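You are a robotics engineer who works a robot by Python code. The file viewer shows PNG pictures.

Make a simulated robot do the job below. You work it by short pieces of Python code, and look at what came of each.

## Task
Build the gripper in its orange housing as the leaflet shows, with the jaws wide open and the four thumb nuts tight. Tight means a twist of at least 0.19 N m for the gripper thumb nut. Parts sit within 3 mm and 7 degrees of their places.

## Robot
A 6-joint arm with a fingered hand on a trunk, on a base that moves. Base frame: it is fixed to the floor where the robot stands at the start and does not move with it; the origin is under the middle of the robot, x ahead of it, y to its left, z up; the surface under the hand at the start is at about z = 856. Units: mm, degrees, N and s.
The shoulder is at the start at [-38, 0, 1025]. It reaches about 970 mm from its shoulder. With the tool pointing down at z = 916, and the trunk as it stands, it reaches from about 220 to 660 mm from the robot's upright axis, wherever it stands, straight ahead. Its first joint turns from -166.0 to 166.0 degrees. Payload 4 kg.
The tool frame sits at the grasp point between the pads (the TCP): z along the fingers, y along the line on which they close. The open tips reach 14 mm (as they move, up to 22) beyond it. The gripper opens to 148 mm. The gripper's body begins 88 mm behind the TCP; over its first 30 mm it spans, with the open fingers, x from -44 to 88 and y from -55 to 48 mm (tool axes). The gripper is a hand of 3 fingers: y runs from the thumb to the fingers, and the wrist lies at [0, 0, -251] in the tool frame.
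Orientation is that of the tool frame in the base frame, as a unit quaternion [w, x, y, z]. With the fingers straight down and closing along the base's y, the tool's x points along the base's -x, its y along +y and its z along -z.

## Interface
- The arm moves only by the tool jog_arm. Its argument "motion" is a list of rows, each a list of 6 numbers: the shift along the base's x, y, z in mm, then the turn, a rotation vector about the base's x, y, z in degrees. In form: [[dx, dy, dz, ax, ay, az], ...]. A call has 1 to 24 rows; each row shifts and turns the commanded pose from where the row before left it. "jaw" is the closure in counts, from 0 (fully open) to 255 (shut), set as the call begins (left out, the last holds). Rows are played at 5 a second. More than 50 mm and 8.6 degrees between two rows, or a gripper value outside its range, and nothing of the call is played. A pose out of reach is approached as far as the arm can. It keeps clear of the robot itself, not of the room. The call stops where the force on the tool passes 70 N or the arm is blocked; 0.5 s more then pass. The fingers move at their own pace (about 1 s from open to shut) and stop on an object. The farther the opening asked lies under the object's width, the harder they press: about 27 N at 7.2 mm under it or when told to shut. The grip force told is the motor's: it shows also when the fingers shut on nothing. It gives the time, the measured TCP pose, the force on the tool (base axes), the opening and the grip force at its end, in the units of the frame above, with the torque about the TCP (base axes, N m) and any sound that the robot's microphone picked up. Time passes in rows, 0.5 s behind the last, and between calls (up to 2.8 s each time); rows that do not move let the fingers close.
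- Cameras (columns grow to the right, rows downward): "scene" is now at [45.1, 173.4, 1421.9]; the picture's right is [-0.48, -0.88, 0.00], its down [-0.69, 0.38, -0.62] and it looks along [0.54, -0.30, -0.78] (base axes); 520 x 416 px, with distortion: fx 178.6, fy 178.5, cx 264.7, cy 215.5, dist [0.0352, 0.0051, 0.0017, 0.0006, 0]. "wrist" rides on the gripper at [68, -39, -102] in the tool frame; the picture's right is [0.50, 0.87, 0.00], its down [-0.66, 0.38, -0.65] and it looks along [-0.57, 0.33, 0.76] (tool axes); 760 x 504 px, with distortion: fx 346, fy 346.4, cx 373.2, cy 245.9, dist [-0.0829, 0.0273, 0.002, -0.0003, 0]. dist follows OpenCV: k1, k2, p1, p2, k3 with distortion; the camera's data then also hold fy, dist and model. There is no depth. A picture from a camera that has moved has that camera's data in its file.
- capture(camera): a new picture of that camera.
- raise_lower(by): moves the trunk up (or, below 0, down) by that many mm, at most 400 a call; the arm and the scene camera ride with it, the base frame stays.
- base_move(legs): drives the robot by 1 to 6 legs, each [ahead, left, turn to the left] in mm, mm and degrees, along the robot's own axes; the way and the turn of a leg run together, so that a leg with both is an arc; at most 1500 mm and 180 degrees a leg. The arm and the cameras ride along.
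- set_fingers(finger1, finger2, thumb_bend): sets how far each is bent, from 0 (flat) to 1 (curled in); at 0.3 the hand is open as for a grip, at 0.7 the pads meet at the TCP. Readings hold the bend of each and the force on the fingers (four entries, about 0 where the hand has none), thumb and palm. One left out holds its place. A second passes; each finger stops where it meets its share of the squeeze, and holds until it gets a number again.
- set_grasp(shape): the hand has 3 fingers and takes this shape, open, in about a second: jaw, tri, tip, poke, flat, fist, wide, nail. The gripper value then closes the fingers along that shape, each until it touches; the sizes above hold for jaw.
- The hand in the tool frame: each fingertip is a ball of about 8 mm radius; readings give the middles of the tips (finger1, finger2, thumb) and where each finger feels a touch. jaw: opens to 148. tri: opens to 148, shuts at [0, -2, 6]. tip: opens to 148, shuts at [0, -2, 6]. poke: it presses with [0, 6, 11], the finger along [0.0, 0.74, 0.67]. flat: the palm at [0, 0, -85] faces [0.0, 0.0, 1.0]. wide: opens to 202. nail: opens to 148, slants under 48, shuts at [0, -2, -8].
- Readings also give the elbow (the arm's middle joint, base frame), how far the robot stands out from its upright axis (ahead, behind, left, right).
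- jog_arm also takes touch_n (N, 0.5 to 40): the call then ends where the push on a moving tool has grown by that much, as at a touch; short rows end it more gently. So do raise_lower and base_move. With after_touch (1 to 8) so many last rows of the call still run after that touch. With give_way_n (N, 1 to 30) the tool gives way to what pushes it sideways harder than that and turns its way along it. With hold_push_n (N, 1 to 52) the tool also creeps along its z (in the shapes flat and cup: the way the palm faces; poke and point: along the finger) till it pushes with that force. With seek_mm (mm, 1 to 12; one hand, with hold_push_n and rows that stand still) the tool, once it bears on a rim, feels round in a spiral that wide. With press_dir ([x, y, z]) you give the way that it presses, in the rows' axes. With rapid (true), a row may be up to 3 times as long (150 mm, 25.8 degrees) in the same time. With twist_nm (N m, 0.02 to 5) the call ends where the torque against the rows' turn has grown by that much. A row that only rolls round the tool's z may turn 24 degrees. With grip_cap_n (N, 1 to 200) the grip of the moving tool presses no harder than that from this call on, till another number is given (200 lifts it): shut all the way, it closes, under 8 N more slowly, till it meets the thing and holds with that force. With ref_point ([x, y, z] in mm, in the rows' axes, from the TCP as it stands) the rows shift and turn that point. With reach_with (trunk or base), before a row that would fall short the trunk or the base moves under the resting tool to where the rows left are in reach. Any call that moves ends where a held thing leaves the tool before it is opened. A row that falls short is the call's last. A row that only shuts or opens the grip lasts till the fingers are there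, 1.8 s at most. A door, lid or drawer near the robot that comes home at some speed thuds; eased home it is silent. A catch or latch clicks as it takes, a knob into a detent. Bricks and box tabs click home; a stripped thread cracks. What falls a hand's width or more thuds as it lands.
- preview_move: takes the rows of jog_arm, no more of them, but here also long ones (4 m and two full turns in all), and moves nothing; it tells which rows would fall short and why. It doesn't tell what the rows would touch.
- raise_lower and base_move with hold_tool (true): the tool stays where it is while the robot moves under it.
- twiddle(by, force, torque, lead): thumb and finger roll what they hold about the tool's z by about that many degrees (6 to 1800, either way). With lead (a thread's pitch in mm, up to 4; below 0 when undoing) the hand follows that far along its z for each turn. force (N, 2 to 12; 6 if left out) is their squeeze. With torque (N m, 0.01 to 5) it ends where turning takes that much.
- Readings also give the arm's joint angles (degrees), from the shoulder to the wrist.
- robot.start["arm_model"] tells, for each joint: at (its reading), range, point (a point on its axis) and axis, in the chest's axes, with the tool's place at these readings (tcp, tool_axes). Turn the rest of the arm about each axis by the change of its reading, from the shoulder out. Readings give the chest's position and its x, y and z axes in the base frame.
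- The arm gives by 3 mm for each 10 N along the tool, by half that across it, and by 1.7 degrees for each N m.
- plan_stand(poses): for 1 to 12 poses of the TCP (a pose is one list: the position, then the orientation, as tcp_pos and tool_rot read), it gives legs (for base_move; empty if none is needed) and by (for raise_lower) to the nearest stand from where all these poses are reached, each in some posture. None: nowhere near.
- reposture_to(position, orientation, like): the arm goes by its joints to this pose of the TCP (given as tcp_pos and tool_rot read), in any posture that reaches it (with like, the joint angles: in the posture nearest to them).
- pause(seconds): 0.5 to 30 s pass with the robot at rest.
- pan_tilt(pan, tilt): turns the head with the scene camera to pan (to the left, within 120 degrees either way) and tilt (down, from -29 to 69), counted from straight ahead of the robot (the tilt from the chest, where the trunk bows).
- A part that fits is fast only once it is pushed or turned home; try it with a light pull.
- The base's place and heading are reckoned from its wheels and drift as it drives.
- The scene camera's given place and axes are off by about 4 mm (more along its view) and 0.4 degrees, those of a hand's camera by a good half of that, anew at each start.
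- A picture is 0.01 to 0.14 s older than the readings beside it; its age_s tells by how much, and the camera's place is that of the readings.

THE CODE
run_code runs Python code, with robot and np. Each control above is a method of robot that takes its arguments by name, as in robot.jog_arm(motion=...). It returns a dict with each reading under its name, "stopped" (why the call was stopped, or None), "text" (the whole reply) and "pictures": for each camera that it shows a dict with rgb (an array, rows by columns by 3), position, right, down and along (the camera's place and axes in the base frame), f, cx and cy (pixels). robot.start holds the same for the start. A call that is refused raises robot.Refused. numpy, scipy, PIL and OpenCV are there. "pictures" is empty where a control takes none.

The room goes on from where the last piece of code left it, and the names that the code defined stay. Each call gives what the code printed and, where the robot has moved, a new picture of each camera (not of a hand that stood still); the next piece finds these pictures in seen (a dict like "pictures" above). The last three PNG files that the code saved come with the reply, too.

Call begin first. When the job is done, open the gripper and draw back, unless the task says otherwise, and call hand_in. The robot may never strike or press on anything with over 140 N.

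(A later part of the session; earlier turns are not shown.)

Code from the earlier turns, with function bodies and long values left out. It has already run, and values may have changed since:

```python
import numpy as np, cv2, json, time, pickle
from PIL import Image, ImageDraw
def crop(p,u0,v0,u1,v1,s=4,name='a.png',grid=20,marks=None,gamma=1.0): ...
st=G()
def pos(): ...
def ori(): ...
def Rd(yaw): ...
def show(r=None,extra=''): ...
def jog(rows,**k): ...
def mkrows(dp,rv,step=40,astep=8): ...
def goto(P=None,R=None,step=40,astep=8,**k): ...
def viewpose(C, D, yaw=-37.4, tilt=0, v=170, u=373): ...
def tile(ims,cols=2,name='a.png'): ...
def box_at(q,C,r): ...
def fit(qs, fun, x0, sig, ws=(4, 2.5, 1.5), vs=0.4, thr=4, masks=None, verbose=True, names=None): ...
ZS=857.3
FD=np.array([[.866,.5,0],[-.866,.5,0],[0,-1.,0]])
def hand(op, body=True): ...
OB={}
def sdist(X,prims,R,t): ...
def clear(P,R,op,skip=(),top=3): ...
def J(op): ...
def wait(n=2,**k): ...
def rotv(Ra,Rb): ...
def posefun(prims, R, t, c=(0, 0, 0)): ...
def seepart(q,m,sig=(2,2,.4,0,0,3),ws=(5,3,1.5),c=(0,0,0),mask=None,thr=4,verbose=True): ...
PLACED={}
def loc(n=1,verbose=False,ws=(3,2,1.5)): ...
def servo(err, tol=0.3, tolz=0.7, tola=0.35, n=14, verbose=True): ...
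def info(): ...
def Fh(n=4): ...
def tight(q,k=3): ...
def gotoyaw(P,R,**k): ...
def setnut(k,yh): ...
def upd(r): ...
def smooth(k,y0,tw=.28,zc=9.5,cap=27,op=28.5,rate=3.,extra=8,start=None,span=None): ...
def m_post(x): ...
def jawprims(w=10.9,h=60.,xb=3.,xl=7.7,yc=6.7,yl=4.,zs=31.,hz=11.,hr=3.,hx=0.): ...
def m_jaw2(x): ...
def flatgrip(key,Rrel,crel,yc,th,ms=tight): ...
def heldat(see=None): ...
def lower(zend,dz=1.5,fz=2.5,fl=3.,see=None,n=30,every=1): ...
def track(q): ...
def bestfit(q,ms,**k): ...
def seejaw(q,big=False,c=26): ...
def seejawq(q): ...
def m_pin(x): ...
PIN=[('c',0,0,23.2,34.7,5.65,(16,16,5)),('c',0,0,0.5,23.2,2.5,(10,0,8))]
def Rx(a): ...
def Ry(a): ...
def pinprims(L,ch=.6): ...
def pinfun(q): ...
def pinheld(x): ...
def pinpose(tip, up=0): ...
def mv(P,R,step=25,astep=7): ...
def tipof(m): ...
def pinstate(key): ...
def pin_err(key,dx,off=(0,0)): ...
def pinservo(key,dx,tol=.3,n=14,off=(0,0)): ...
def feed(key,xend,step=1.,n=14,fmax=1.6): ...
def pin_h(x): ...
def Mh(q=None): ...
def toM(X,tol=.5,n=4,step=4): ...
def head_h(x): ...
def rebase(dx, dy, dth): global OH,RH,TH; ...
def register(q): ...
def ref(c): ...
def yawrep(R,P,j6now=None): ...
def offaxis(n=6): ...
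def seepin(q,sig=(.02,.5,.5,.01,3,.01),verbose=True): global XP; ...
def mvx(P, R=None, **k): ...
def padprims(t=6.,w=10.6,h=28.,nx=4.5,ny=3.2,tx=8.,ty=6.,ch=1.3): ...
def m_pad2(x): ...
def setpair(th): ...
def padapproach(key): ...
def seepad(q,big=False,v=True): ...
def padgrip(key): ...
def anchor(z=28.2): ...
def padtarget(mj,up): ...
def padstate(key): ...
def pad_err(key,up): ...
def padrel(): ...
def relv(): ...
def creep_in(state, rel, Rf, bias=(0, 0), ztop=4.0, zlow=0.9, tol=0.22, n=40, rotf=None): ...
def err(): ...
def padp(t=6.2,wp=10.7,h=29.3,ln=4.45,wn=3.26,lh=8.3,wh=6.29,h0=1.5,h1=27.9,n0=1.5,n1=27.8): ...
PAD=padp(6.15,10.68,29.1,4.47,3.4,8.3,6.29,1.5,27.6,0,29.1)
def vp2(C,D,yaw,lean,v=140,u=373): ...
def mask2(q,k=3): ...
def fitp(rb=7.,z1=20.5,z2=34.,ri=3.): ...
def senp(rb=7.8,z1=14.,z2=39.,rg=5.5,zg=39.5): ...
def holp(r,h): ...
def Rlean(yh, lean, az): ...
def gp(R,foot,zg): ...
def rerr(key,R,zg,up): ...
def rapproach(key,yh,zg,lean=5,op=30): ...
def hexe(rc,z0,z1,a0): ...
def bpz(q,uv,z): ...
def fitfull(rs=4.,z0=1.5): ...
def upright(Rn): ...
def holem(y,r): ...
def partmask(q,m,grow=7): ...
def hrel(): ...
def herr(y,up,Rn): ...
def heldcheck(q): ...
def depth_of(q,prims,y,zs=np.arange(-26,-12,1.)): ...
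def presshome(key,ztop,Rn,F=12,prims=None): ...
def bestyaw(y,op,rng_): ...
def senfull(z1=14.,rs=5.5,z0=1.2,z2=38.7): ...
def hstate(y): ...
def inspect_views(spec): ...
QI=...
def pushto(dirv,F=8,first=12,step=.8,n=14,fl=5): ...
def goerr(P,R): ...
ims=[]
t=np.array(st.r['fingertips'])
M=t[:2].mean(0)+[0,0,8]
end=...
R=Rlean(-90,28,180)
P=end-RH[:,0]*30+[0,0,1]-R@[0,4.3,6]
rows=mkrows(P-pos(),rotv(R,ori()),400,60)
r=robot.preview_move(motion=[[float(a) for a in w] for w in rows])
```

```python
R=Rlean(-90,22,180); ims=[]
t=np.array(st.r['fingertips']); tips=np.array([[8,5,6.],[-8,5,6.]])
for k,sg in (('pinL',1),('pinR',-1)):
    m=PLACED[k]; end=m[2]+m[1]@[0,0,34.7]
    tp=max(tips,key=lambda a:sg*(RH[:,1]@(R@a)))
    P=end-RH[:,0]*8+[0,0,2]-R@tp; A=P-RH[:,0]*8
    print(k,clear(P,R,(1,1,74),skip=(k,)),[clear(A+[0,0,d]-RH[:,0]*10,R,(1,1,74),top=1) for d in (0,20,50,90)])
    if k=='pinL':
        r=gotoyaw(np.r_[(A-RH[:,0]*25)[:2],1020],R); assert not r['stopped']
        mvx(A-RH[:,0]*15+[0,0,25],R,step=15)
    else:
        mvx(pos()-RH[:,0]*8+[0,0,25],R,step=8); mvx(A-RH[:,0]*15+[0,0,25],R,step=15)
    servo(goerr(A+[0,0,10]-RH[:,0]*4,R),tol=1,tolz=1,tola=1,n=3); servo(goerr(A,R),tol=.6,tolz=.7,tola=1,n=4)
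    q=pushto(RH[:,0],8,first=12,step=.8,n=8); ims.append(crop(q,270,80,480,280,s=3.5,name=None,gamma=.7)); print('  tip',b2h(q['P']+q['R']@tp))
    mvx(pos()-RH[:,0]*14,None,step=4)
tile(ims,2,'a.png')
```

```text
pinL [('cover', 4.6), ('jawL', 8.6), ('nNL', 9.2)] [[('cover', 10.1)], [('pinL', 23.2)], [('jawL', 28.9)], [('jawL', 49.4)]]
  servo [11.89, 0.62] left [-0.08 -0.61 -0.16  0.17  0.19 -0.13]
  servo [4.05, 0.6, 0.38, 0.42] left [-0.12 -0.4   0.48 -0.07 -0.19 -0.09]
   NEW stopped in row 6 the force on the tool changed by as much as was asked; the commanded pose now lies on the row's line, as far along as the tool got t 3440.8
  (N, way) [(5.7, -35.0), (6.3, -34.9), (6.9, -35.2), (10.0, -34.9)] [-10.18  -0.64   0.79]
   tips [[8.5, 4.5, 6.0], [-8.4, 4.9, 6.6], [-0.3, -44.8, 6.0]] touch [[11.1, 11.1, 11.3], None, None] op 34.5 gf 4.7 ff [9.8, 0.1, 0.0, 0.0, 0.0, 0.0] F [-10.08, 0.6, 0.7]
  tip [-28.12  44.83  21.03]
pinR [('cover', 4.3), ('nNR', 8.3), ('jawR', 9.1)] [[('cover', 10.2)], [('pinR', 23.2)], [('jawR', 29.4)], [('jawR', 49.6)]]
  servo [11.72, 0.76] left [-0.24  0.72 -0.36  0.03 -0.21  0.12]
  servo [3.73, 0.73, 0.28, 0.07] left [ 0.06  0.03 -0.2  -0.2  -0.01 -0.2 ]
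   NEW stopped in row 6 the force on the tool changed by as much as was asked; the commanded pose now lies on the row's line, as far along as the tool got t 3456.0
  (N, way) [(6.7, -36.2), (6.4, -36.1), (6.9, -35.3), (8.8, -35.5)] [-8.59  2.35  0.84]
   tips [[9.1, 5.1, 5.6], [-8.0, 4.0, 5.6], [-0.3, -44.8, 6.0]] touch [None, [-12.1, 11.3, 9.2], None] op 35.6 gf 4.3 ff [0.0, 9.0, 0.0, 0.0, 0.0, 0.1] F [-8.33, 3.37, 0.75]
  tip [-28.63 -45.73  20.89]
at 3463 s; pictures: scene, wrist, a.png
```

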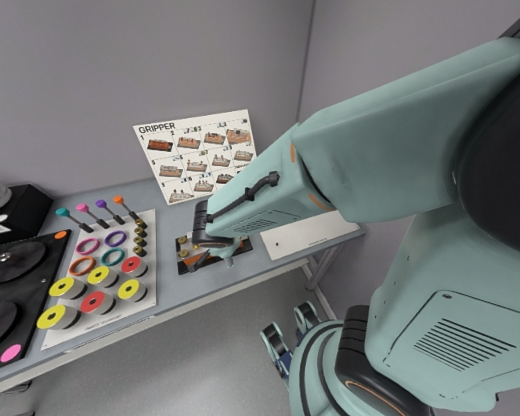

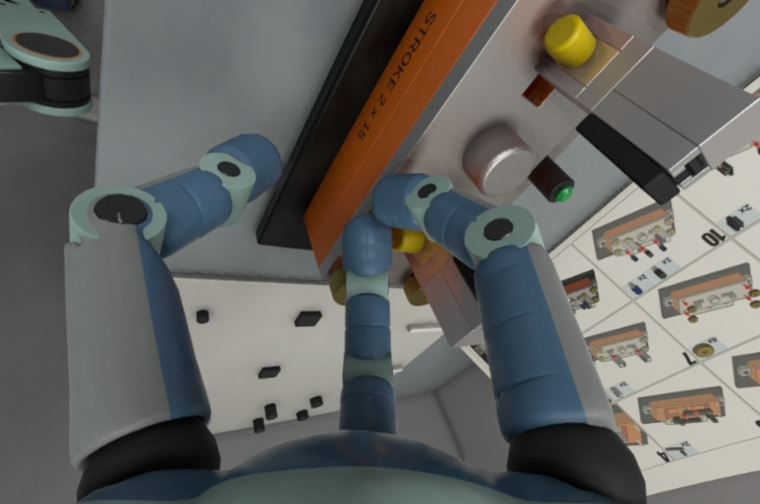

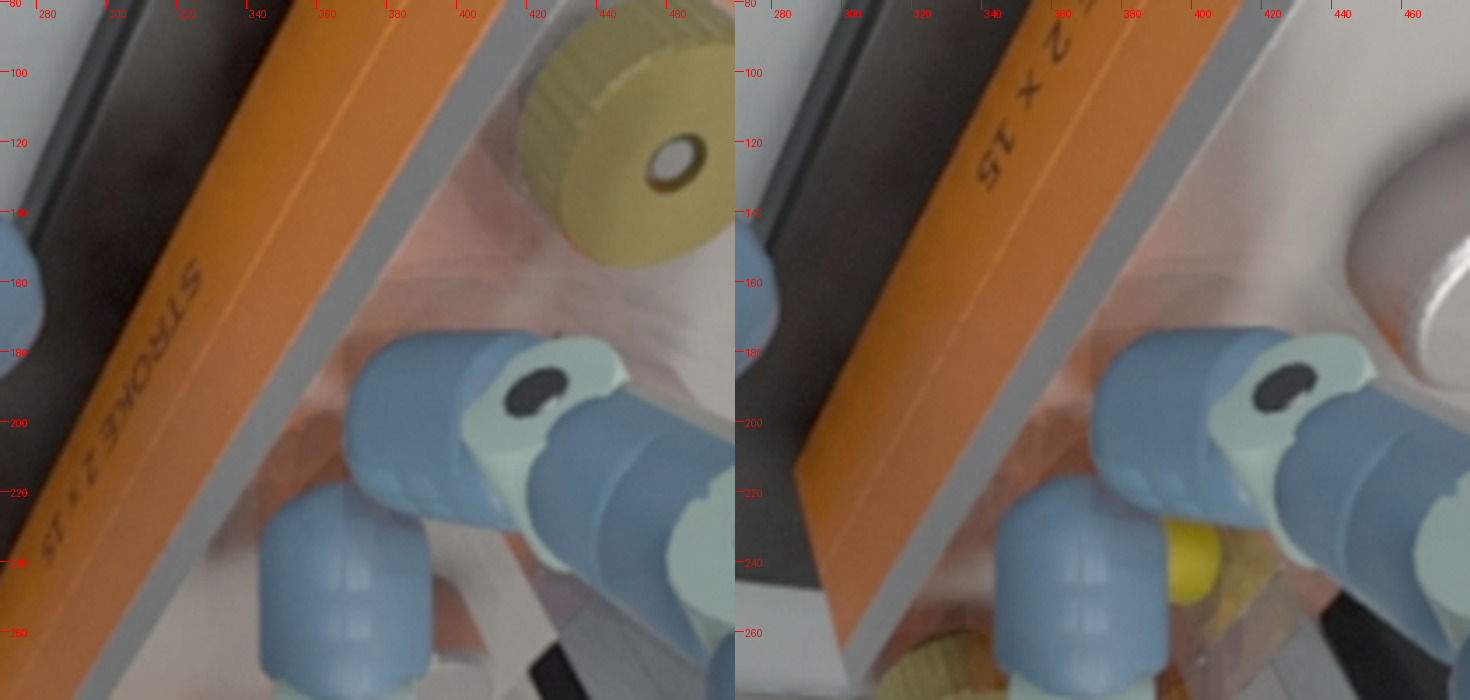

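```python
mvx(pos()-RH[:,0]*10+[0,0,30],None,step=10); mvx([pos()[0],pos()[1],1015],None,step=15)
S=hand((1,1,60)); S0=hand((1,1,1)); nper=21
def dmin(X,r):
    d=np.full(len(X),1e9)
    for k in ('jawL','jawR','padL','padR','pinL','pinR','cover','housing','nNL','nNR','nFL','nFR','fitL','fitR','sensM'): d=np.minimum(d,sdist(X,*OB[k])-r)
    return np.minimum(d,X[:,2]-r-ZS)
res=[]
for z in (28,44,52):
  for sg in (1,-1):
    c=h2b([-2 if z<35 else 0,sg*((35.4 if z<35 else 28.8)-8),z]); best=[]
    for yh in range(-240,61,15):
        for lean in (15,25,35,45):
            for az in range(90,271,15):
                R=Rlean(yh,lean,az)
                for i in range(3):
                    X=(S0[:,:3]-S0[i*nper,:3])@R.T+c; d=dmin(X,S0[:,3]); d[i*nper]=9; d[i*nper+1]+=2.5; d[i*nper+2]+=1
                    best.append((round(d.min(),1),-lean,yh,az,i))
    best.sort(reverse=True); print(z,sg,best[:3],[b for b in best if b[1]>=-35][:2],[b for b in best if b[1]>=-25][:1])
print(FD,S0[[0,21,42]])
```

```text
28 1 [(np.float64(-2.5), -45, -30, 270, 1), (np.float64(-2.5), -45, -150, 270, 0), (np.float64(-2.6), -45, -30, 255, 1)] [(np.float64(-2.9), -35, -30, 270, 1), (np.float64(-2.9), -35, -150, 270, 0)] [(np.float64(-4.6), -25, -30, 270, 1)]
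28 -1 [(np.float64(-2.3), -45, -30, 90, 1), (np.float64(-2.3), -45, -150, 90, 0), (np.float64(-2.6), -45, -30, 105, 1)] [(np.float64(-2.8), -35, -30, 90, 1), (np.float64(-2.8), -35, -150, 90, 0)] [(np.float64(-4.4), -25, -30, 90, 1)]
44 1 [(np.float64(-1.9), -25, -15, 255, 1), (np.float64(-1.9), -25, -135, 255, 0), (np.float64(-1.9), -35, -15, 255, 1)] [(np.float64(-1.9), -25, -15, 255, 1), (np.float64(-1.9), -25, -135, 255, 0)] [(np.float64(-1.9), -25, -15, 255, 1)]
44 -1 [(np.float64(-1.6), -25, -45, 105, 1), (np.float64(-1.6), -25, -165, 105, 0), (np.float64(-1.6), -35, -45, 105, 1)] [(np.float64(-1.6), -25, -45, 105, 1), (np.float64(-1.6), -25, -165, 105, 0)] [(np.float64(-1.6), -25, -45, 105, 1)]
52 1 [(np.float64(-1.9), -25, -15, 255, 1), (np.float64(-1.9), -25, -135, 255, 0), (np.float64(-1.9), -35, -15, 255, 1)] [(np.float64(-1.9), -25, -15, 255, 1), (np.float64(-1.9), -25, -135, 255, 0)] [(np.float64(-1.9), -25, -15, 255, 1)]
52 -1 [(np.float64(-1.6), -25, -45, 105, 1), (np.float64(-1.6), -25, -165, 105, 0), (np.float64(-1.6), -35, -45, 105, 1)] [(np.float64(-1.6), -25, -45, 105, 1), (np.float64(-1.6), -25, -165, 105, 0)] [(np.float64(-1.6), -25, -45, 105, 1)]
[[ 0.87  0.5   0.  ]
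 [-0.87  0.5   0.  ]
 [ 0.   -1.    0.  ]] [[ 7.36  4.25  6.    8.  ]
 [-7.36  4.25  6.    8.  ]
 [ 0.   -8.5   6.    8.  ]]
at 3465 s; pictures: scene, wrist
```

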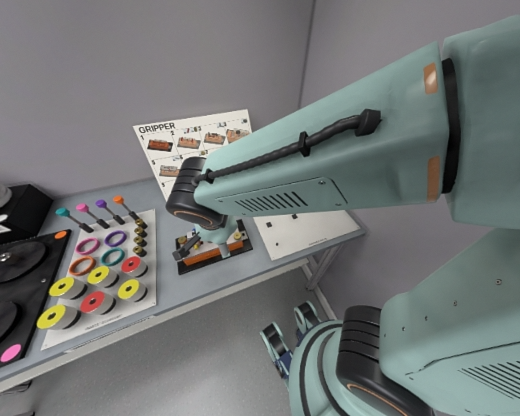

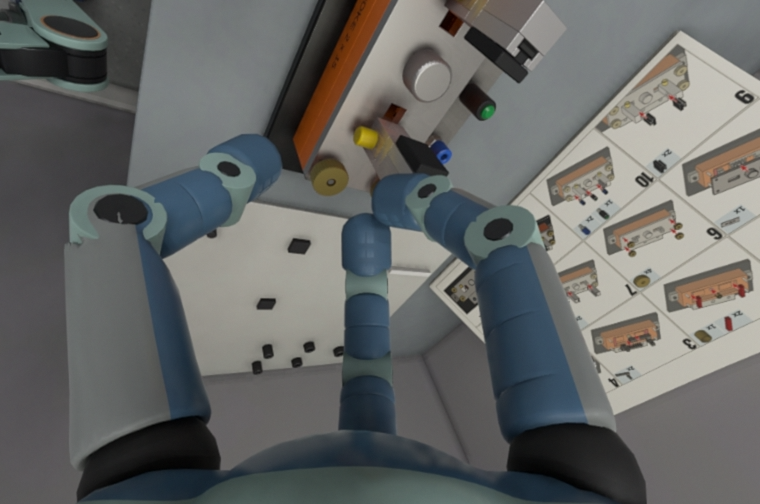

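```python
def dset(X,r,keys):
    d=np.full(len(X),1e9)
    for k in keys: d=np.minimum(d,sdist(X,*OB[k])-r)
    return d
ALL=('jawL','jawR','padL','padR','pinL','pinR','cover','housing','nNL','nNR','nFL','nFR','fitL','fitR','sensM')
dist=np.zeros(len(S0),bool)
for i in range(3): dist[i*nper:i*nper+3]=True
PUSH={}
for sg,tk in ((1,('jawL','padL')),(-1,('jawR','padR'))):
  for z in (48,54):
    best=[]
    for yh in range(-240,61,10):
        for lean in (10,15,20,25,30):
            for az in range(90,271,15):
                R=Rlean(yh,lean,az); X0=S0[:,:3]@R.T; lead=np.argmax((X0@RH[:,1]*sg)*1.0-1e3*~np.isin(np.arange(len(S0)),[0,21,42]))
                X=X0-X0[lead]+h2b([0,sg*(28.8-11),z]); dt=dset(X,S0[:,3],tk); gap=dt[dist].min()
                if not 0<gap<3.5: continue
                X=X+RH[:,1]*sg*gap; dt=dset(X,S0[:,3],tk)
                do=dset(X-RH[:,1]*sg*5,S0[:,3],[k for k in ALL if k not in tk]).min()
                best.append((round(min(do,2.5*dt[~dist].min()),1),round(do,1),round(dt[~dist].min(),1),yh,lean,az,int(lead),round(gap,1)))
    best.sort(reverse=True); print(sg,z,[tuple(float(a) for a in b) for b in best[:4]]); PUSH[sg,z]=best
```

```text
1 48 [(-13.2, -13.2, -1.4, 0.0, 20.0, 270.0, 0.0, 0.2), (-13.2, -13.2, -1.4, -120.0, 20.0, 270.0, 42.0, 0.2), (-13.4, -13.4, -1.3, -240.0, 20.0, 270.0, 42.0, 0.4), (-13.7, -13.7, -1.3, 0.0, 25.0, 240.0, 0.0, 0.1)]
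1 54 [(-10.1, -10.1, -1.5, 0.0, 20.0, 255.0, 0.0, 0.1), (-10.1, -10.1, -1.5, -120.0, 20.0, 255.0, 42.0, 0.1), (-10.1, -10.1, -1.5, -240.0, 20.0, 255.0, 21.0, 0.1), (-10.4, -10.4, -1.3, -240.0, 20.0, 270.0, 42.0, 0.5)]
-1 48 [(-12.3, -12.3, -1.7, 50.0, 30.0, 135.0, 42.0, 0.0), (-12.3, -12.3, -1.7, -70.0, 30.0, 135.0, 21.0, 0.0), (-12.3, -12.3, -1.7, -190.0, 30.0, 135.0, 0.0, 0.0), (-13.3, -13.3, -1.5, 60.0, 20.0, 90.0, 42.0, 0.5)]
-1 54 [(-9.4, -9.4, -1.6, 60.0, 20.0, 120.0, 0.0, 0.1), (-9.4, -9.4, -1.6, -60.0, 20.0, 120.0, 42.0, 0.1), (-9.4, -9.4, -1.6, -180.0, 20.0, 120.0, 21.0, 0.1), (-9.6, -9.6, -1.5, 60.0, 20.0, 105.0, 0.0, 0.4)]
at 3465 s; pictures: none, as the robot has not moved
```

```python
rg=np.random.default_rng(1)
def evalpush(sg,tk,yh,lean,az,i,x,z):
    R=Rlean(yh,lean,az); X0=S0[:,:3]@R.T; X=X0-X0[i*nper]+h2b([x,sg*10,z]); d=RH[:,1]*sg; way=0
    for it in range(8):
        dt=dset(X+d*way,S0[:,3],tk); g=dt.min()
        if g<.15: break
        way+=g
    if g<-.1 or g>.5: return None
    j=np.argmin(dt); Xc=X+d*way; c=b2h(Xc[j])
    if not (dist[j] and abs(c[0]-.8)<8.5 and c[2]<63): return None
    ot=[k for k in ALL if k not in tk]
    do=min(dset(Xc-d*6,S0[:,3],ot).min(),dset(Xc,S0[:,3],ot).min()); other=np.ones(len(S0),bool); other[j//nper*nper:j//nper*nper+4]=False; other&=~dist
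    P=Xc[0]-R@S0[0,:3]
    return min(do,2*dt[other].min()),do,dt[other].min(),c,P,R
for sg,tk in ((1,('jawL','padL')),):
    best=[]
    for n in range(9000):
        a=(rg.uniform(-60,60),rg.uniform(5,40),rg.uniform(150,300),int(rg.integers(3)),rg.uniform(-10,10),rg.uniform(44,62))
        e=evalpush(sg,tk,*a)
        if e: best.append((e,a))
    for zmax in (52,58,63):
        b=sorted([w for w in best if w[0][3][2]<zmax],key=lambda w:-w[0][0])[:3]
        for e,a in b: print(zmax,np.round(e[:3],1),e[3],np.round(a,0))
```

```text
52 [11.1 14.   5.5] [ 9.   21.02 47.69] [ 32.  27. 294.   0.   9.  48.]
52 [10.5 17.1  5.2] [ 8.72 21.06 50.85] [ 36.  29. 294.   0.   9.  51.]
52 [ 9.6 13.8  4.8] [-6.81 20.71 47.93] [-29.  24. 255.   1.  -7.  48.]
58 [11.1 14.   5.5] [ 9.   21.02 47.69] [ 32.  27. 294.   0.   9.  48.]
58 [10.5 17.1  5.2] [ 8.72 21.06 50.85] [ 36.  29. 294.   0.   9.  51.]
58 [10.4 12.1  5.2] [ 7.94 21.12 56.8 ] [ 31.  32. 273.   0.   8.  57.]
63 [11.1 14.   5.5] [ 9.   21.02 47.69] [ 32.  27. 294.   0.   9.  48.]
63 [10.8 10.8  7.1] [-5.09 20.81 60.63] [-23.  27. 237.   1.  -5.  61.]
63 [10.5 17.1  5.2] [ 8.72 21.06 50.85] [ 36.  29. 294.   0.   9.  51.]
at 3465 s; pictures: none, as the robot has not moved
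```

```python
def jawsnow(q):
    o=[]
    for k in ('jawL','jawR'):
        try: o.append(round(float(b2h(seepart(q,PLACED[k],sig=(.3,1.5,.1,.3,.3,.5),c=(0,0,30),ws=(4,2.5,1.5),mask=tight(q),verbose=False)[2])[1]),2))
        except ValueError: o.append(None)
    return o
def openjaw(sg,yh,az):
    tk=('jawL','padL') if sg>0 else ('jawR','padR')
    e=evalpush(sg,tk,yh,24,az,1,-6,48); print(np.round(e[:3],1),e[3]); P,R=e[4:]; d=RH[:,1]*sg; A=P-d*6; up=np.array([0,0,1.])-d*.25
    path=[clear(A+up*h,R,1,top=1) for h in (0,8,16,24,32,45,60)]; print(path); assert min(p[0][1] for p in path)>2
    r=gotoyaw(A+up*62,R); assert not r['stopped']
    servo(goerr(A+up*35,R),tol=1,tolz=1.5,tola=1,n=3)
    r=goto(pos()-up*35,None,step=6,touch_n=3); assert not r['stopped']
    servo(goerr(A,R),tol=.8,tolz=1,tola=1,n=3); print('jaws',jawsnow(st.q))
    q=pushto(d,6,first=10,step=.8,n=8); print('jaws',jawsnow(q)); I=crop(q,170,20,570,300,s=2,name=None,gamma=.7)
    mvx(pos()-d*8,None,step=3); mvx(pos()+up*60,None,step=10); return I
wait(1,jaw=255,grip_cap_n=20); wait(6); info()
I1=openjaw(1,-29,255); I1.save('a.png'); print(jawsnow(loc(2)))
```

```text
tips [[5.0, 2.9, 7.5], [-5.2, 2.4, 8.0], [-0.1, -6.7, 5.7]] touch None op 0.2 gf 20.0 ff [0.1, 0.1, 0.1, 0.1, 0.0, 0.1] F [0.15, -0.09, -0.05]
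[ 9.5 12.8  4.8] [-6.   20.73 48.  ]
[[('padL', 3.7)], [('padL', 4.9)], [('padL', 6.2)], [('padL', 9.1)], [('padL', 14.5)], [('padR', 22.0)], [('padR', 33.8)]]
  servo [7.6, 0.11] left [-0.07 -0.09  0.33  0.18 -0.02 -0.06]
  servo [0.22] left [ 0.16 -0.16  0.19  0.09 -0.04 -0.1 ]
jaws [45.65, -47.64]
  (N, way) [(1.9, 22.3), (2.6, 22.6), (4.8, 22.8), (6.1, 23.1)] [ 0.06 -6.14  0.96]
   tips [[3.3, 2.8, 6.3], [-4.9, 0.4, 5.6], [-0.1, -6.7, 5.7]] touch None op 0.2 gf 19.6 ff [0.0, 0.1, 0.0, 0.0, 0.0, 0.0] F [-0.78, -6.0, 1.26]
jaws [46.67, -47.67]
[47.84, -47.66]
at 3482 s; pictures: scene, wrist, a.png
```

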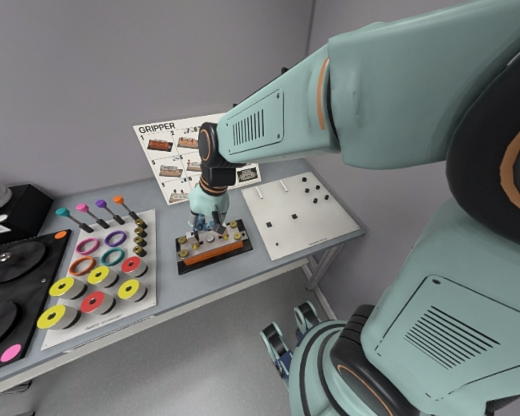

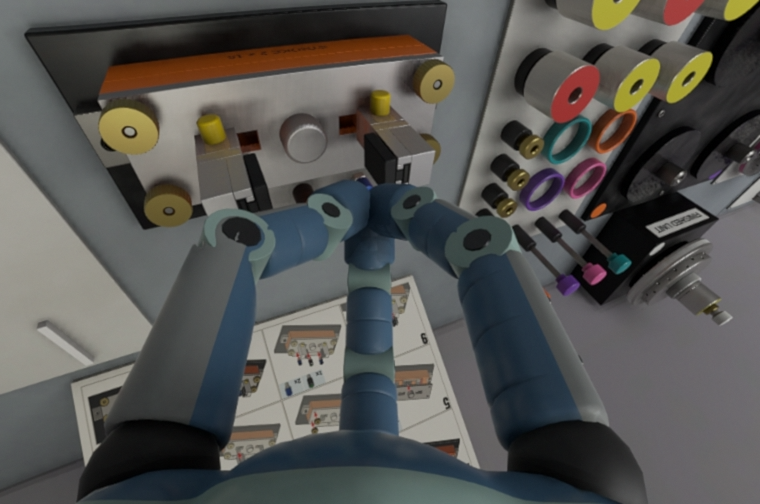

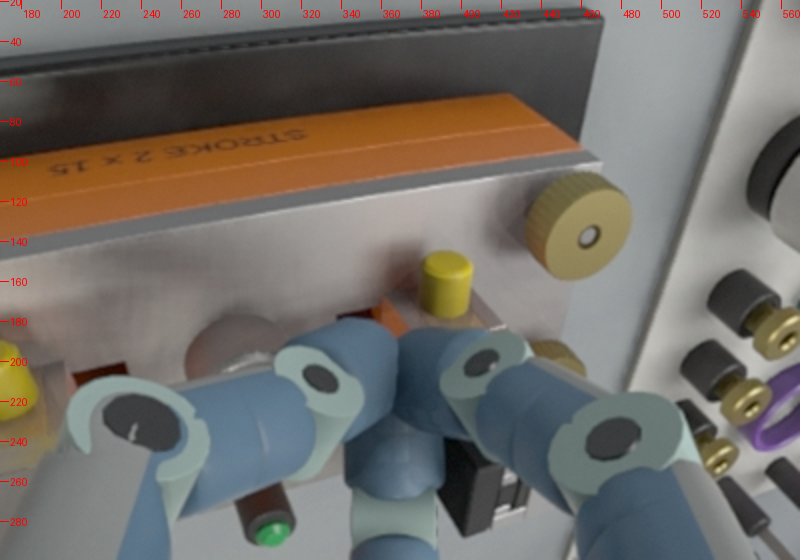

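```python
for k,dy in (('jawL',1.4),('padL',1.4),('pinL',1.6),('jawR',-.8),('padR',-.8),('pinR',-.8)):
    m=PLACED[k]; PLACED[k]=OB[k]=(m[0],m[1],m[2]+RH[:,1]*dy)
mv([pos()[0],pos()[1],max(pos()[2],1018)],None,step=10)
I2=openjaw(-1,-31,105); I2.save('a.png'); print(jawsnow(loc(2)))
```

```text
[ 8.2 13.8  4.1] [ -6.   -22.07  48.  ]
[[('padR', 3.6)], [('padR', 4.8)], [('padR', 6.1)], [('padR', 9.0)], [('padR', 14.5)], [('padL', 22.9)], [('padL', 34.2)]]
  servo [8.11, 0.07] left [ 0.04 -0.05  0.81  0.2  -0.2   0.29]
  servo [1.36, 1.23, 1.02] left [ 0.16  1.    0.45 -0.25  0.01 -0.28]
jaws [47.92, -47.73]
   NEW stopped in row 5 the force on the tool changed by as much as was asked; the commanded pose now lies on the row's line, as far along as the tool got t 3490.5
  (N, way) [(0.7, 20.8), (0.5, 20.9), (2.5, 21.4), (4.1, 21.8), (5.2, 22.2), (5.5, 22.2), (7.1, 22.6)] [-0.41  7.24  1.24]
   tips [[4.7, 4.0, 5.8], [-1.9, 0.6, 5.5], [-0.3, -5.3, 4.9]] touch None op 0.2 gf 20.2 ff [0.1, 0.0, 0.0, 0.0, 0.0, 0.0] F [0.65, 7.14, 1.12]
jaws [47.88, -48.14]
[47.94, -47.53]
at 3500 s; pictures: scene, wrist, a.png
```

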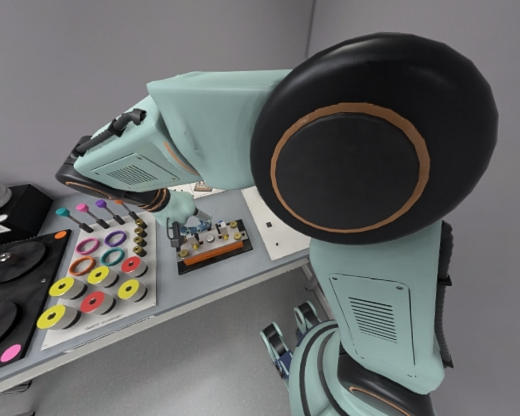

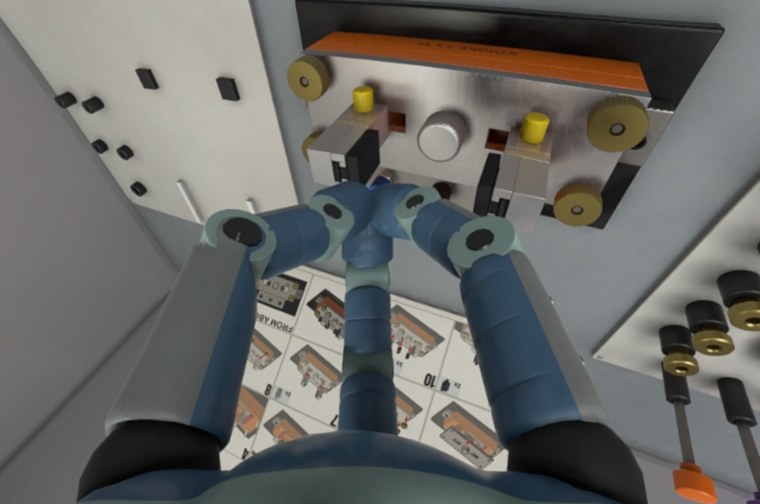

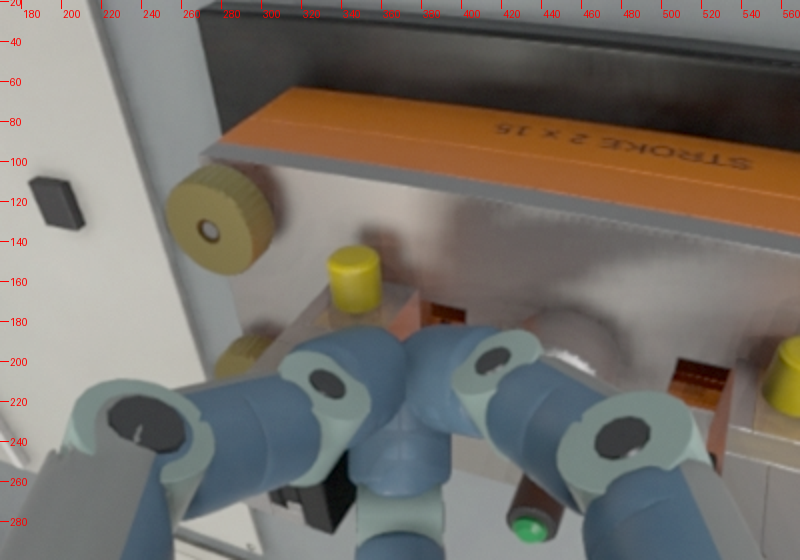

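```python
mv([pos()[0],pos()[1],1035],None,step=10); mv(pos()+[0,0,5],Rd(-30+TH)); wait(5,jaw=J(90),grip_cap_n=8)
QI=inspect_views([((10,0,30),-30,245,22),((10,0,30),55,245,0),((10,0,30),-120,245,0),((10,0,30),-210,250,15),((10,0,30),-30,260,0)])
print([q['fit'] for q in QI])
for k,sig,c in (('jawL',(1,2,1,1,1,2),(0,0,30)),('jawR',(1,2,1,1,1,2),(0,0,30)),('padL',(1,2,1,1,1,2),(0,0,15)),('padR',(1,2,1,1,1,2),(0,0,15)),('pinL',(2,2,.5,0,0,0),(0,0,0)),('pinR',(2,2,.5,0,0,0),(0,0,0)),('fitL',(1,1,2,0,0,0),(0,0,0)),('fitR',(1,1,2,0,0,0),(0,0,0)),('sensM',(1,1,2,0,0,0),(0,0,0)),('nNL',(1,1,2,0,0,0),(0,0,0)),('nNR',(1,1,2,0,0,0),(0,0,0)),('nFL',(1,1,2,0,0,0),(0,0,0)),('nFR',(1,1,2,0,0,0),(0,0,0)),('cover',(1,1,1,.5,.5,1),(0,0,0))):
    try:
        m=PLACED.get(k,OB[k]); f=posefun(*m,c=c); x,_=fit(QI,f,np.zeros(6),sig,ws=(3,2,1.5),vs=.1,masks=[mask2(q) for q in QI],verbose=False); m=f(x)
        print(k,b2h(m[2]),'tilt %.1f'%np.degrees(np.arccos(min(1,abs(m[1][2,2])))) if 'pin' not in k else '',x[:3])
    except Exception as e: print(k,e)
tile([crop(q,170,0,570,280,s=1.6,name=None,gamma=.8,grid=0) for q in QI],3,'a.png')
```

```text
[(197, 155, 0.24223081817637537), (131, 108, 0.1396102230677186), (136, 117, 0.19214471769408153), (188, 123, 0.24750330536315931), (186, 149, 0.16921985538719778)]
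jawL [ 1.13 47.95  7.62] tilt 0.1 [ 0.32  0.24 -0.13]
jawR [  0.6  -47.24   7.73] tilt 0.0 [-0.07  0.38  0.07]
padL [ 1.43 36.26 38.64] tilt 0.7 [ 0.59 -0.11 -0.05]
padR [  0.71 -35.99  38.55] tilt 0.1 [-0.15  0.17  0.07]
pinL [12.59 48.19 18.71]  [0.02 0.77 0.15]
pinR [ 11.39 -47.86  18.47]  [-0.76 -0.17  0.25]
fitL [ 58.21  44.99 -23.19] tilt 0.0 [0.12 0.01 0.02]
fitR [ 58.15 -45.05 -23.27] tilt 0.0 [ 0.05 -0.06  0.14]
sensM [ 58.19  -0.   -22.91] tilt 0.0 [0.18 0.23 0.78]
nNL [-24.8   83.89   7.77] tilt 0.0 [ 0.18 -0.13 -0.03]
nNR [-24.79 -84.03   7.62] tilt 0.0 [ 0.21 -0.06 -0.18]
nFL [25.2  83.93  7.63] tilt 0.0 [ 0.19 -0.09 -0.17]
nFR [ 25.17 -84.18   7.55] tilt 0.0 [ 0.15 -0.2  -0.25]
cover [0.17 0.31 7.83] tilt 0.0 [-0.06  0.07  0.16]
at 3526 s; pictures: scene, wrist, a.png
```

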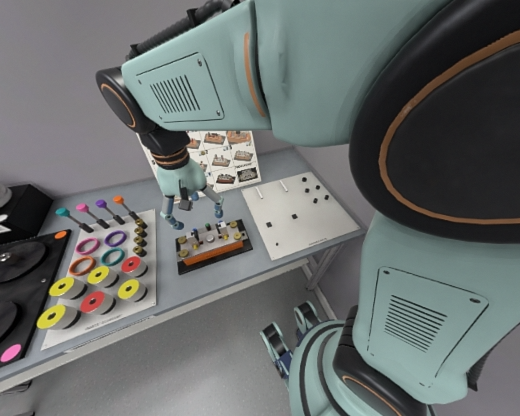

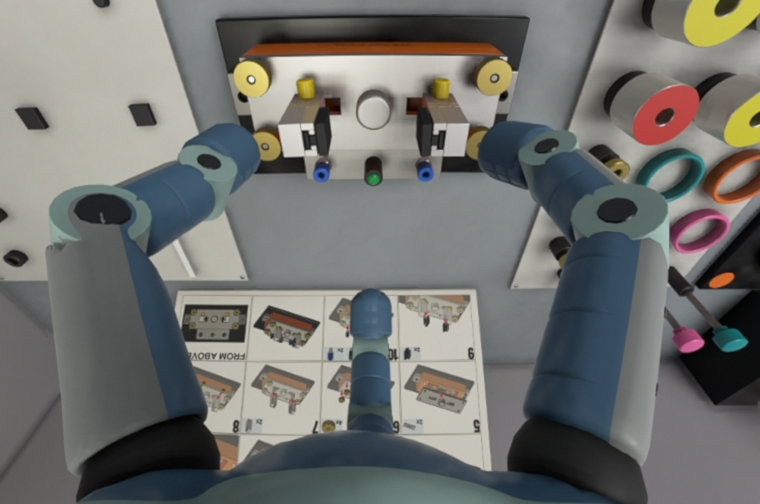

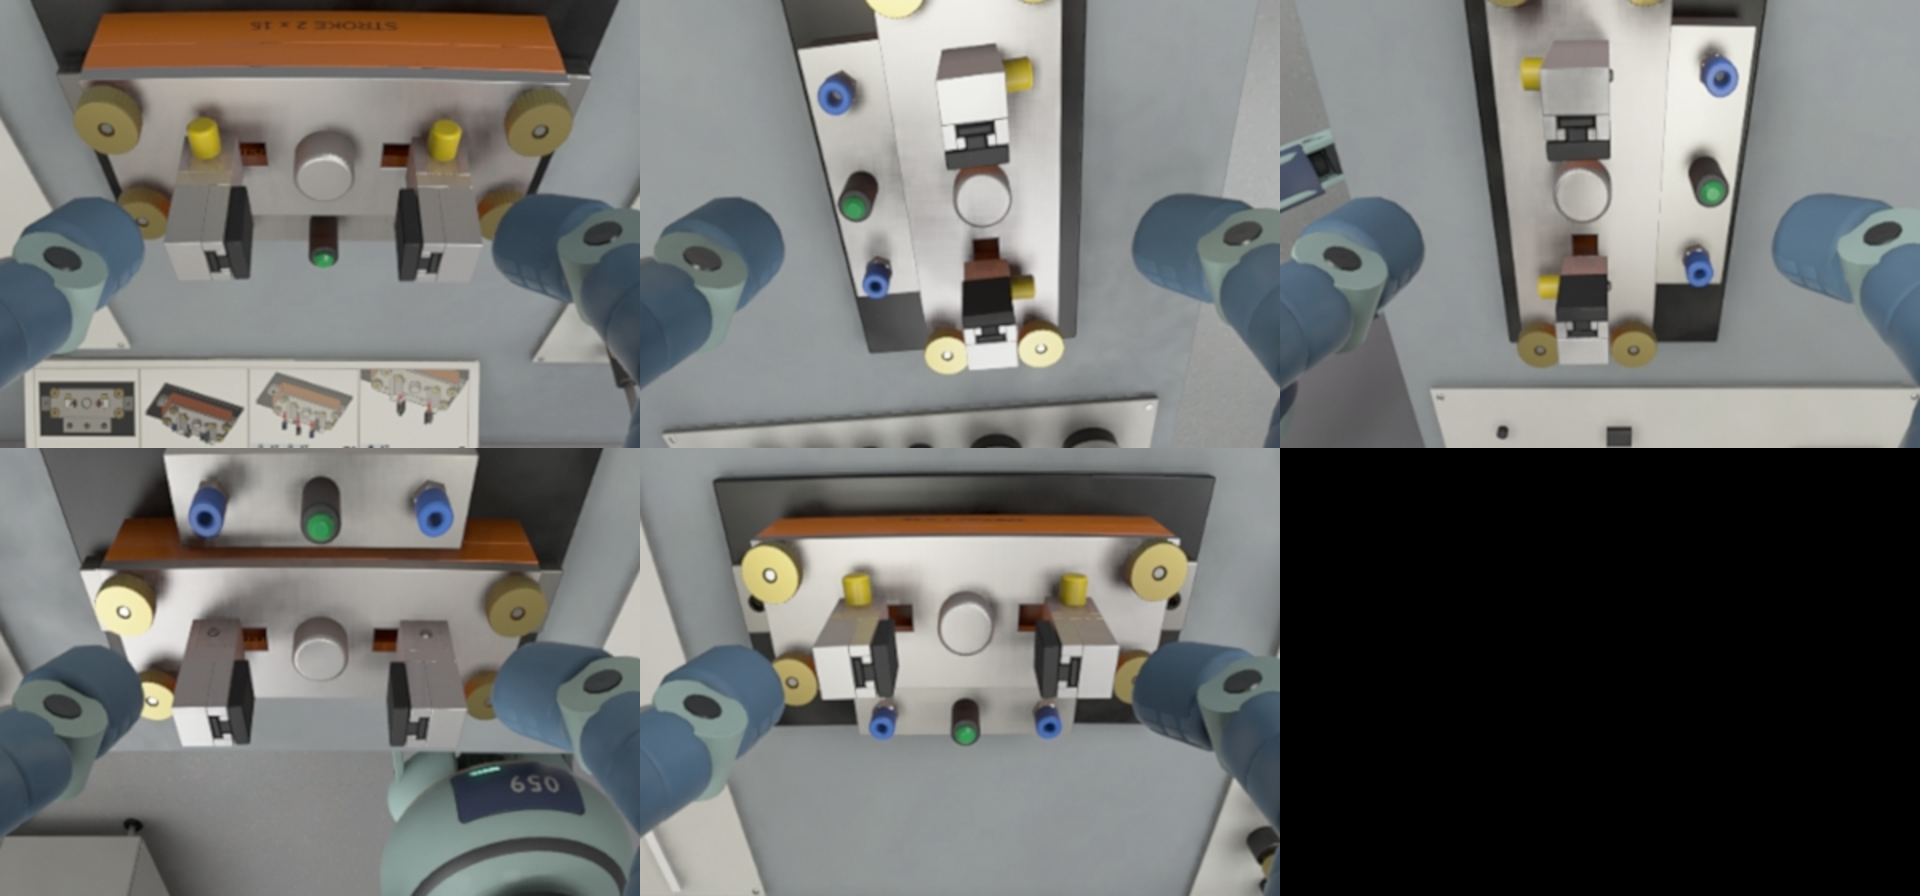

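```python
QZ=[]
for C,yh in (((-16,-47.5,18.6),-30),((-16,47.8,18.6),-30)):
    for tilt,v in ((-8,110),):
        P,R=viewpose(h2b(C),205,yh+TH,tilt,v,373); c=clear(P,R,90); print(c,b2h(P+R@CPt))
        if c[0][1]>10:
            mv([P[0],P[1],max(P[2],1015)],R); mv(P,R,step=10); wait(1); QZ.append((loc(4),C))
ims=[]
for (q,C),k in zip(QZ,('pinR','pinL')):
    m=seepart(q,PLACED[k],sig=(2,2,.1,0,0,0),ws=(3,2,1.5),mask=tight(q)); mj=seepart(q,PLACED['jaw'+k[-1]],sig=(1,1,.1,.3,.3,1),ws=(3,2,1.5),mask=tight(q)); print(k,b2h(m[2]),b2h(mj[2]))
    ims.append(crop(q,*box_at(q,h2b(C)+RH[:,0]*8,24),s=8,name=None,gamma=.9))
tile(ims,2,'a.png')
```

```text
[('padR', 39.9), ('padL', 41.7), ('jawR', 43.8)] [-56.36 -45.77 222.69]
[('padL', 39.6), ('padR', 42.1), ('jawL', 43.6)] [-56.36  49.53 222.69]
  fit  [ 0.3  -0.11  0.    0.    0.    0.  ] +- [0.1 0.1 0.1 0.  0.  0. ] n=26 in=16 med=0.29
  fit  [ 0.01  0.28  0.03  0.04 -0.18  0.93] +- [0.14 0.12 0.1  0.13 0.14 0.36] n=63 in=52 med=0.28
pinR [ 12.44 -47.68  18.22] [  0.68 -47.35   7.69]
  fit  [-0.56  0.92  0.    0.    0.    0.  ] +- [0.09 0.08 0.1  0.   0.   0.  ] n=29 in=20 med=0.29
  fit  [ 0.28  0.34 -0.01  0.14 -0.13 -0.72] +- [0.13 0.11 0.1  0.12 0.13 0.29] n=68 in=57 med=0.15
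pinL [12.01 48.26 18.56] [ 1.06 48.01  7.75]
at 3530 s; pictures: scene, wrist, a.png
```

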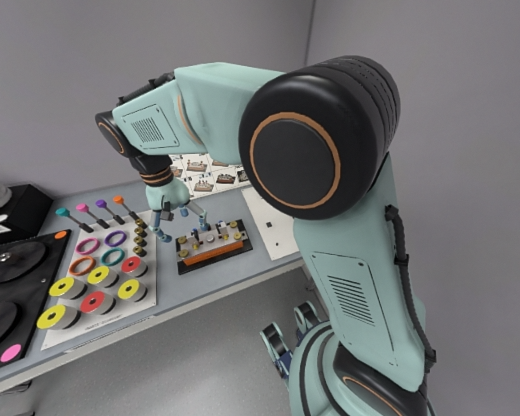

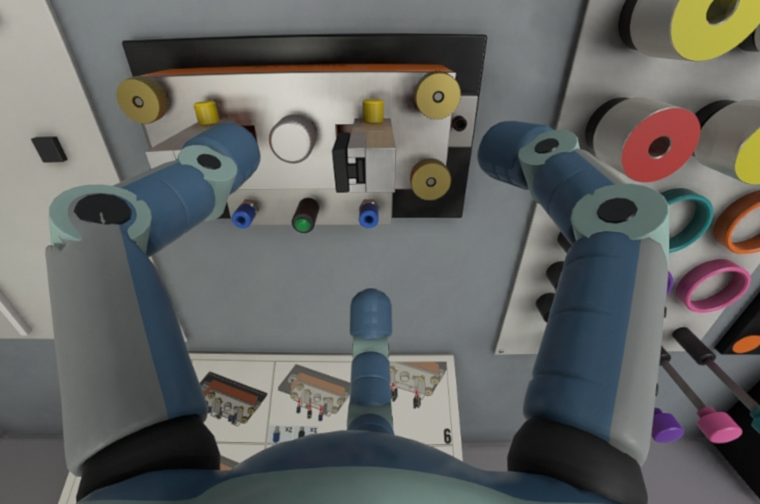

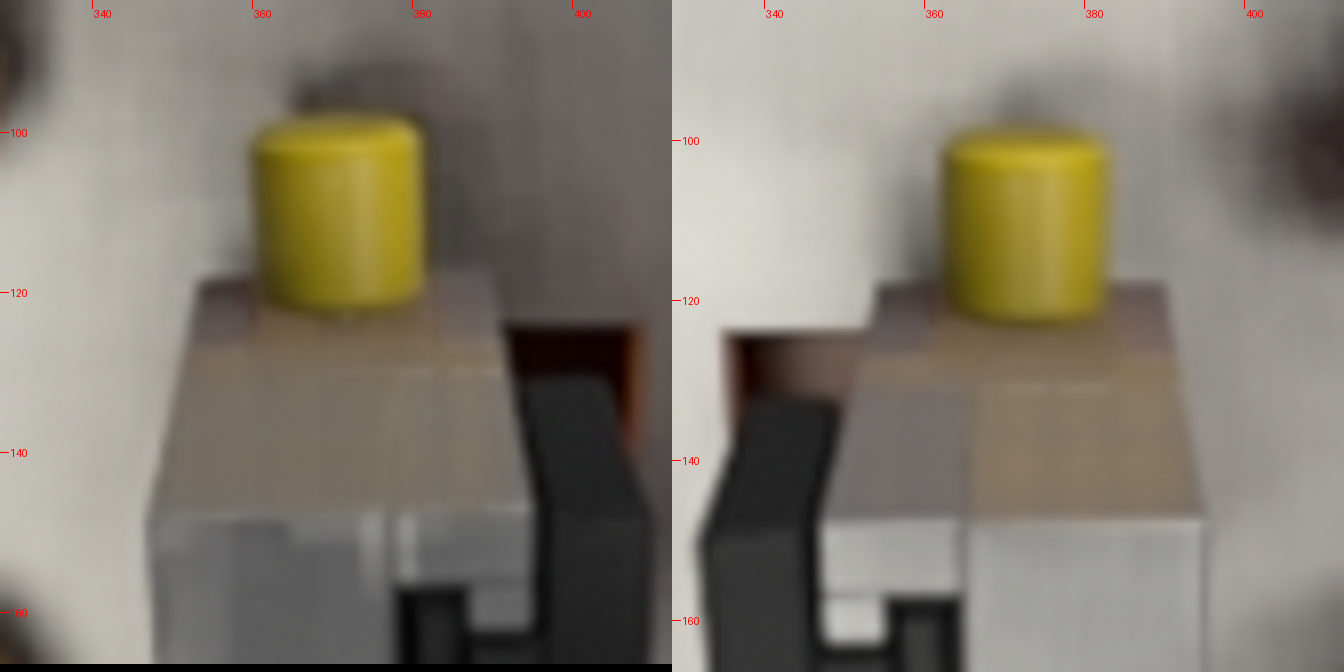

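```python
mv([pos()[0],pos()[1],1100],Rd(-37),step=20)
mv([420,-90,1110],None,step=30); wait(6,jaw=0,grip_cap_n=200); r=upd(robot.pause(seconds=3)); show()
s=robot.capture(camera='scene')['pictures']['scene']; s0=robot.start['pictures']['scene']
print(s0['position'],s['position'],s0['along'],s['along'])
tile([Image.fromarray(p['rgb']).crop((0,100,400,360)).resize((1000,650),Image.BICUBIC) for p in (s0,s)],2,'a.png')
```

```text
t=3539 P [420.7, -88.8, 1108.0] yaw -36.8 z [0.001, 0.002, -1.0] F [0.1, 0.5, 0.7] T [-0.02, 0.01, 0.01] op 146.2 gf 0.0 ff [0.1, 0.0, 0.0, 0.0, 0.1, 0.1]  
[  45.1  173.4 1421.9] [  45.9  175.8 1421.8] [ 0.54 -0.3  -0.78] [ 0.54 -0.29 -0.79]
at 3539 s; pictures: scene, wrist, a.png
```

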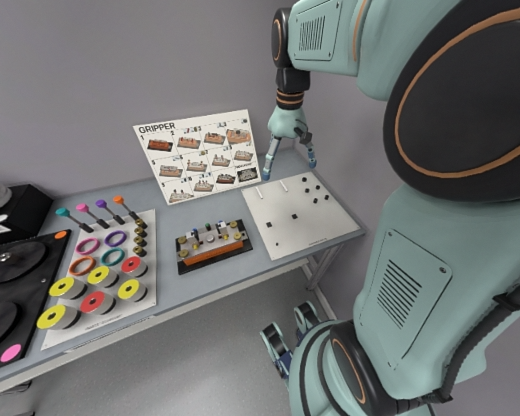

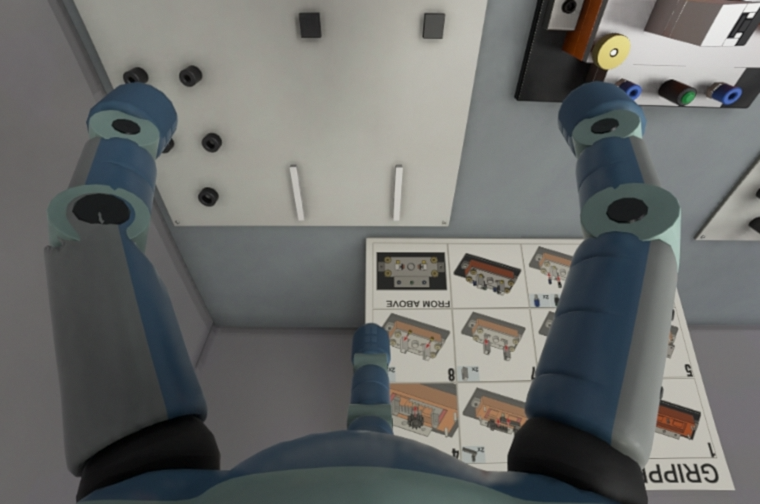

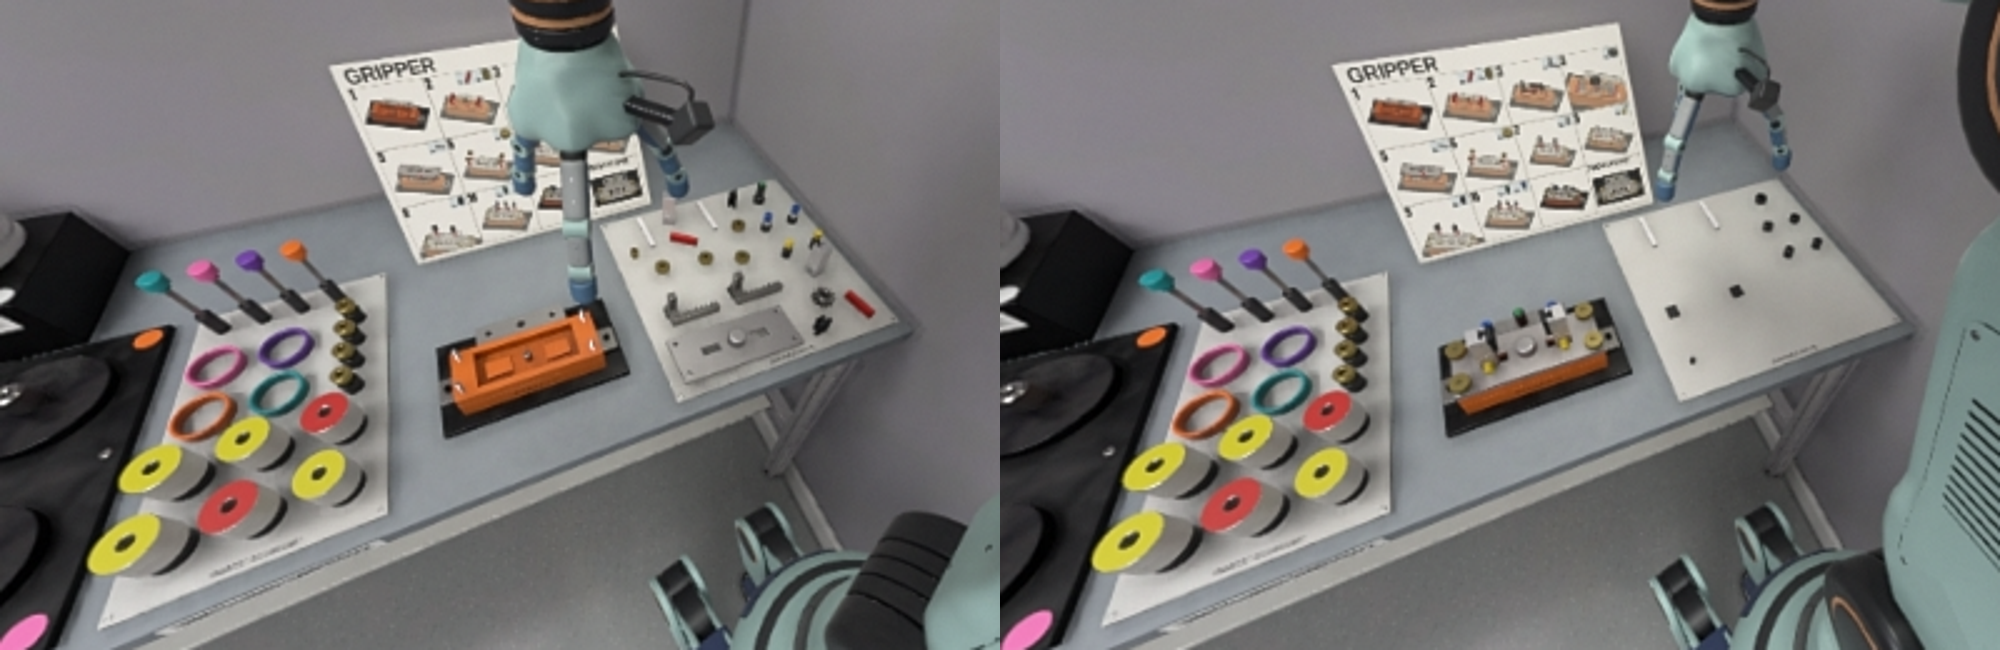

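Request:
hand_in()

```text
Handed in.
```

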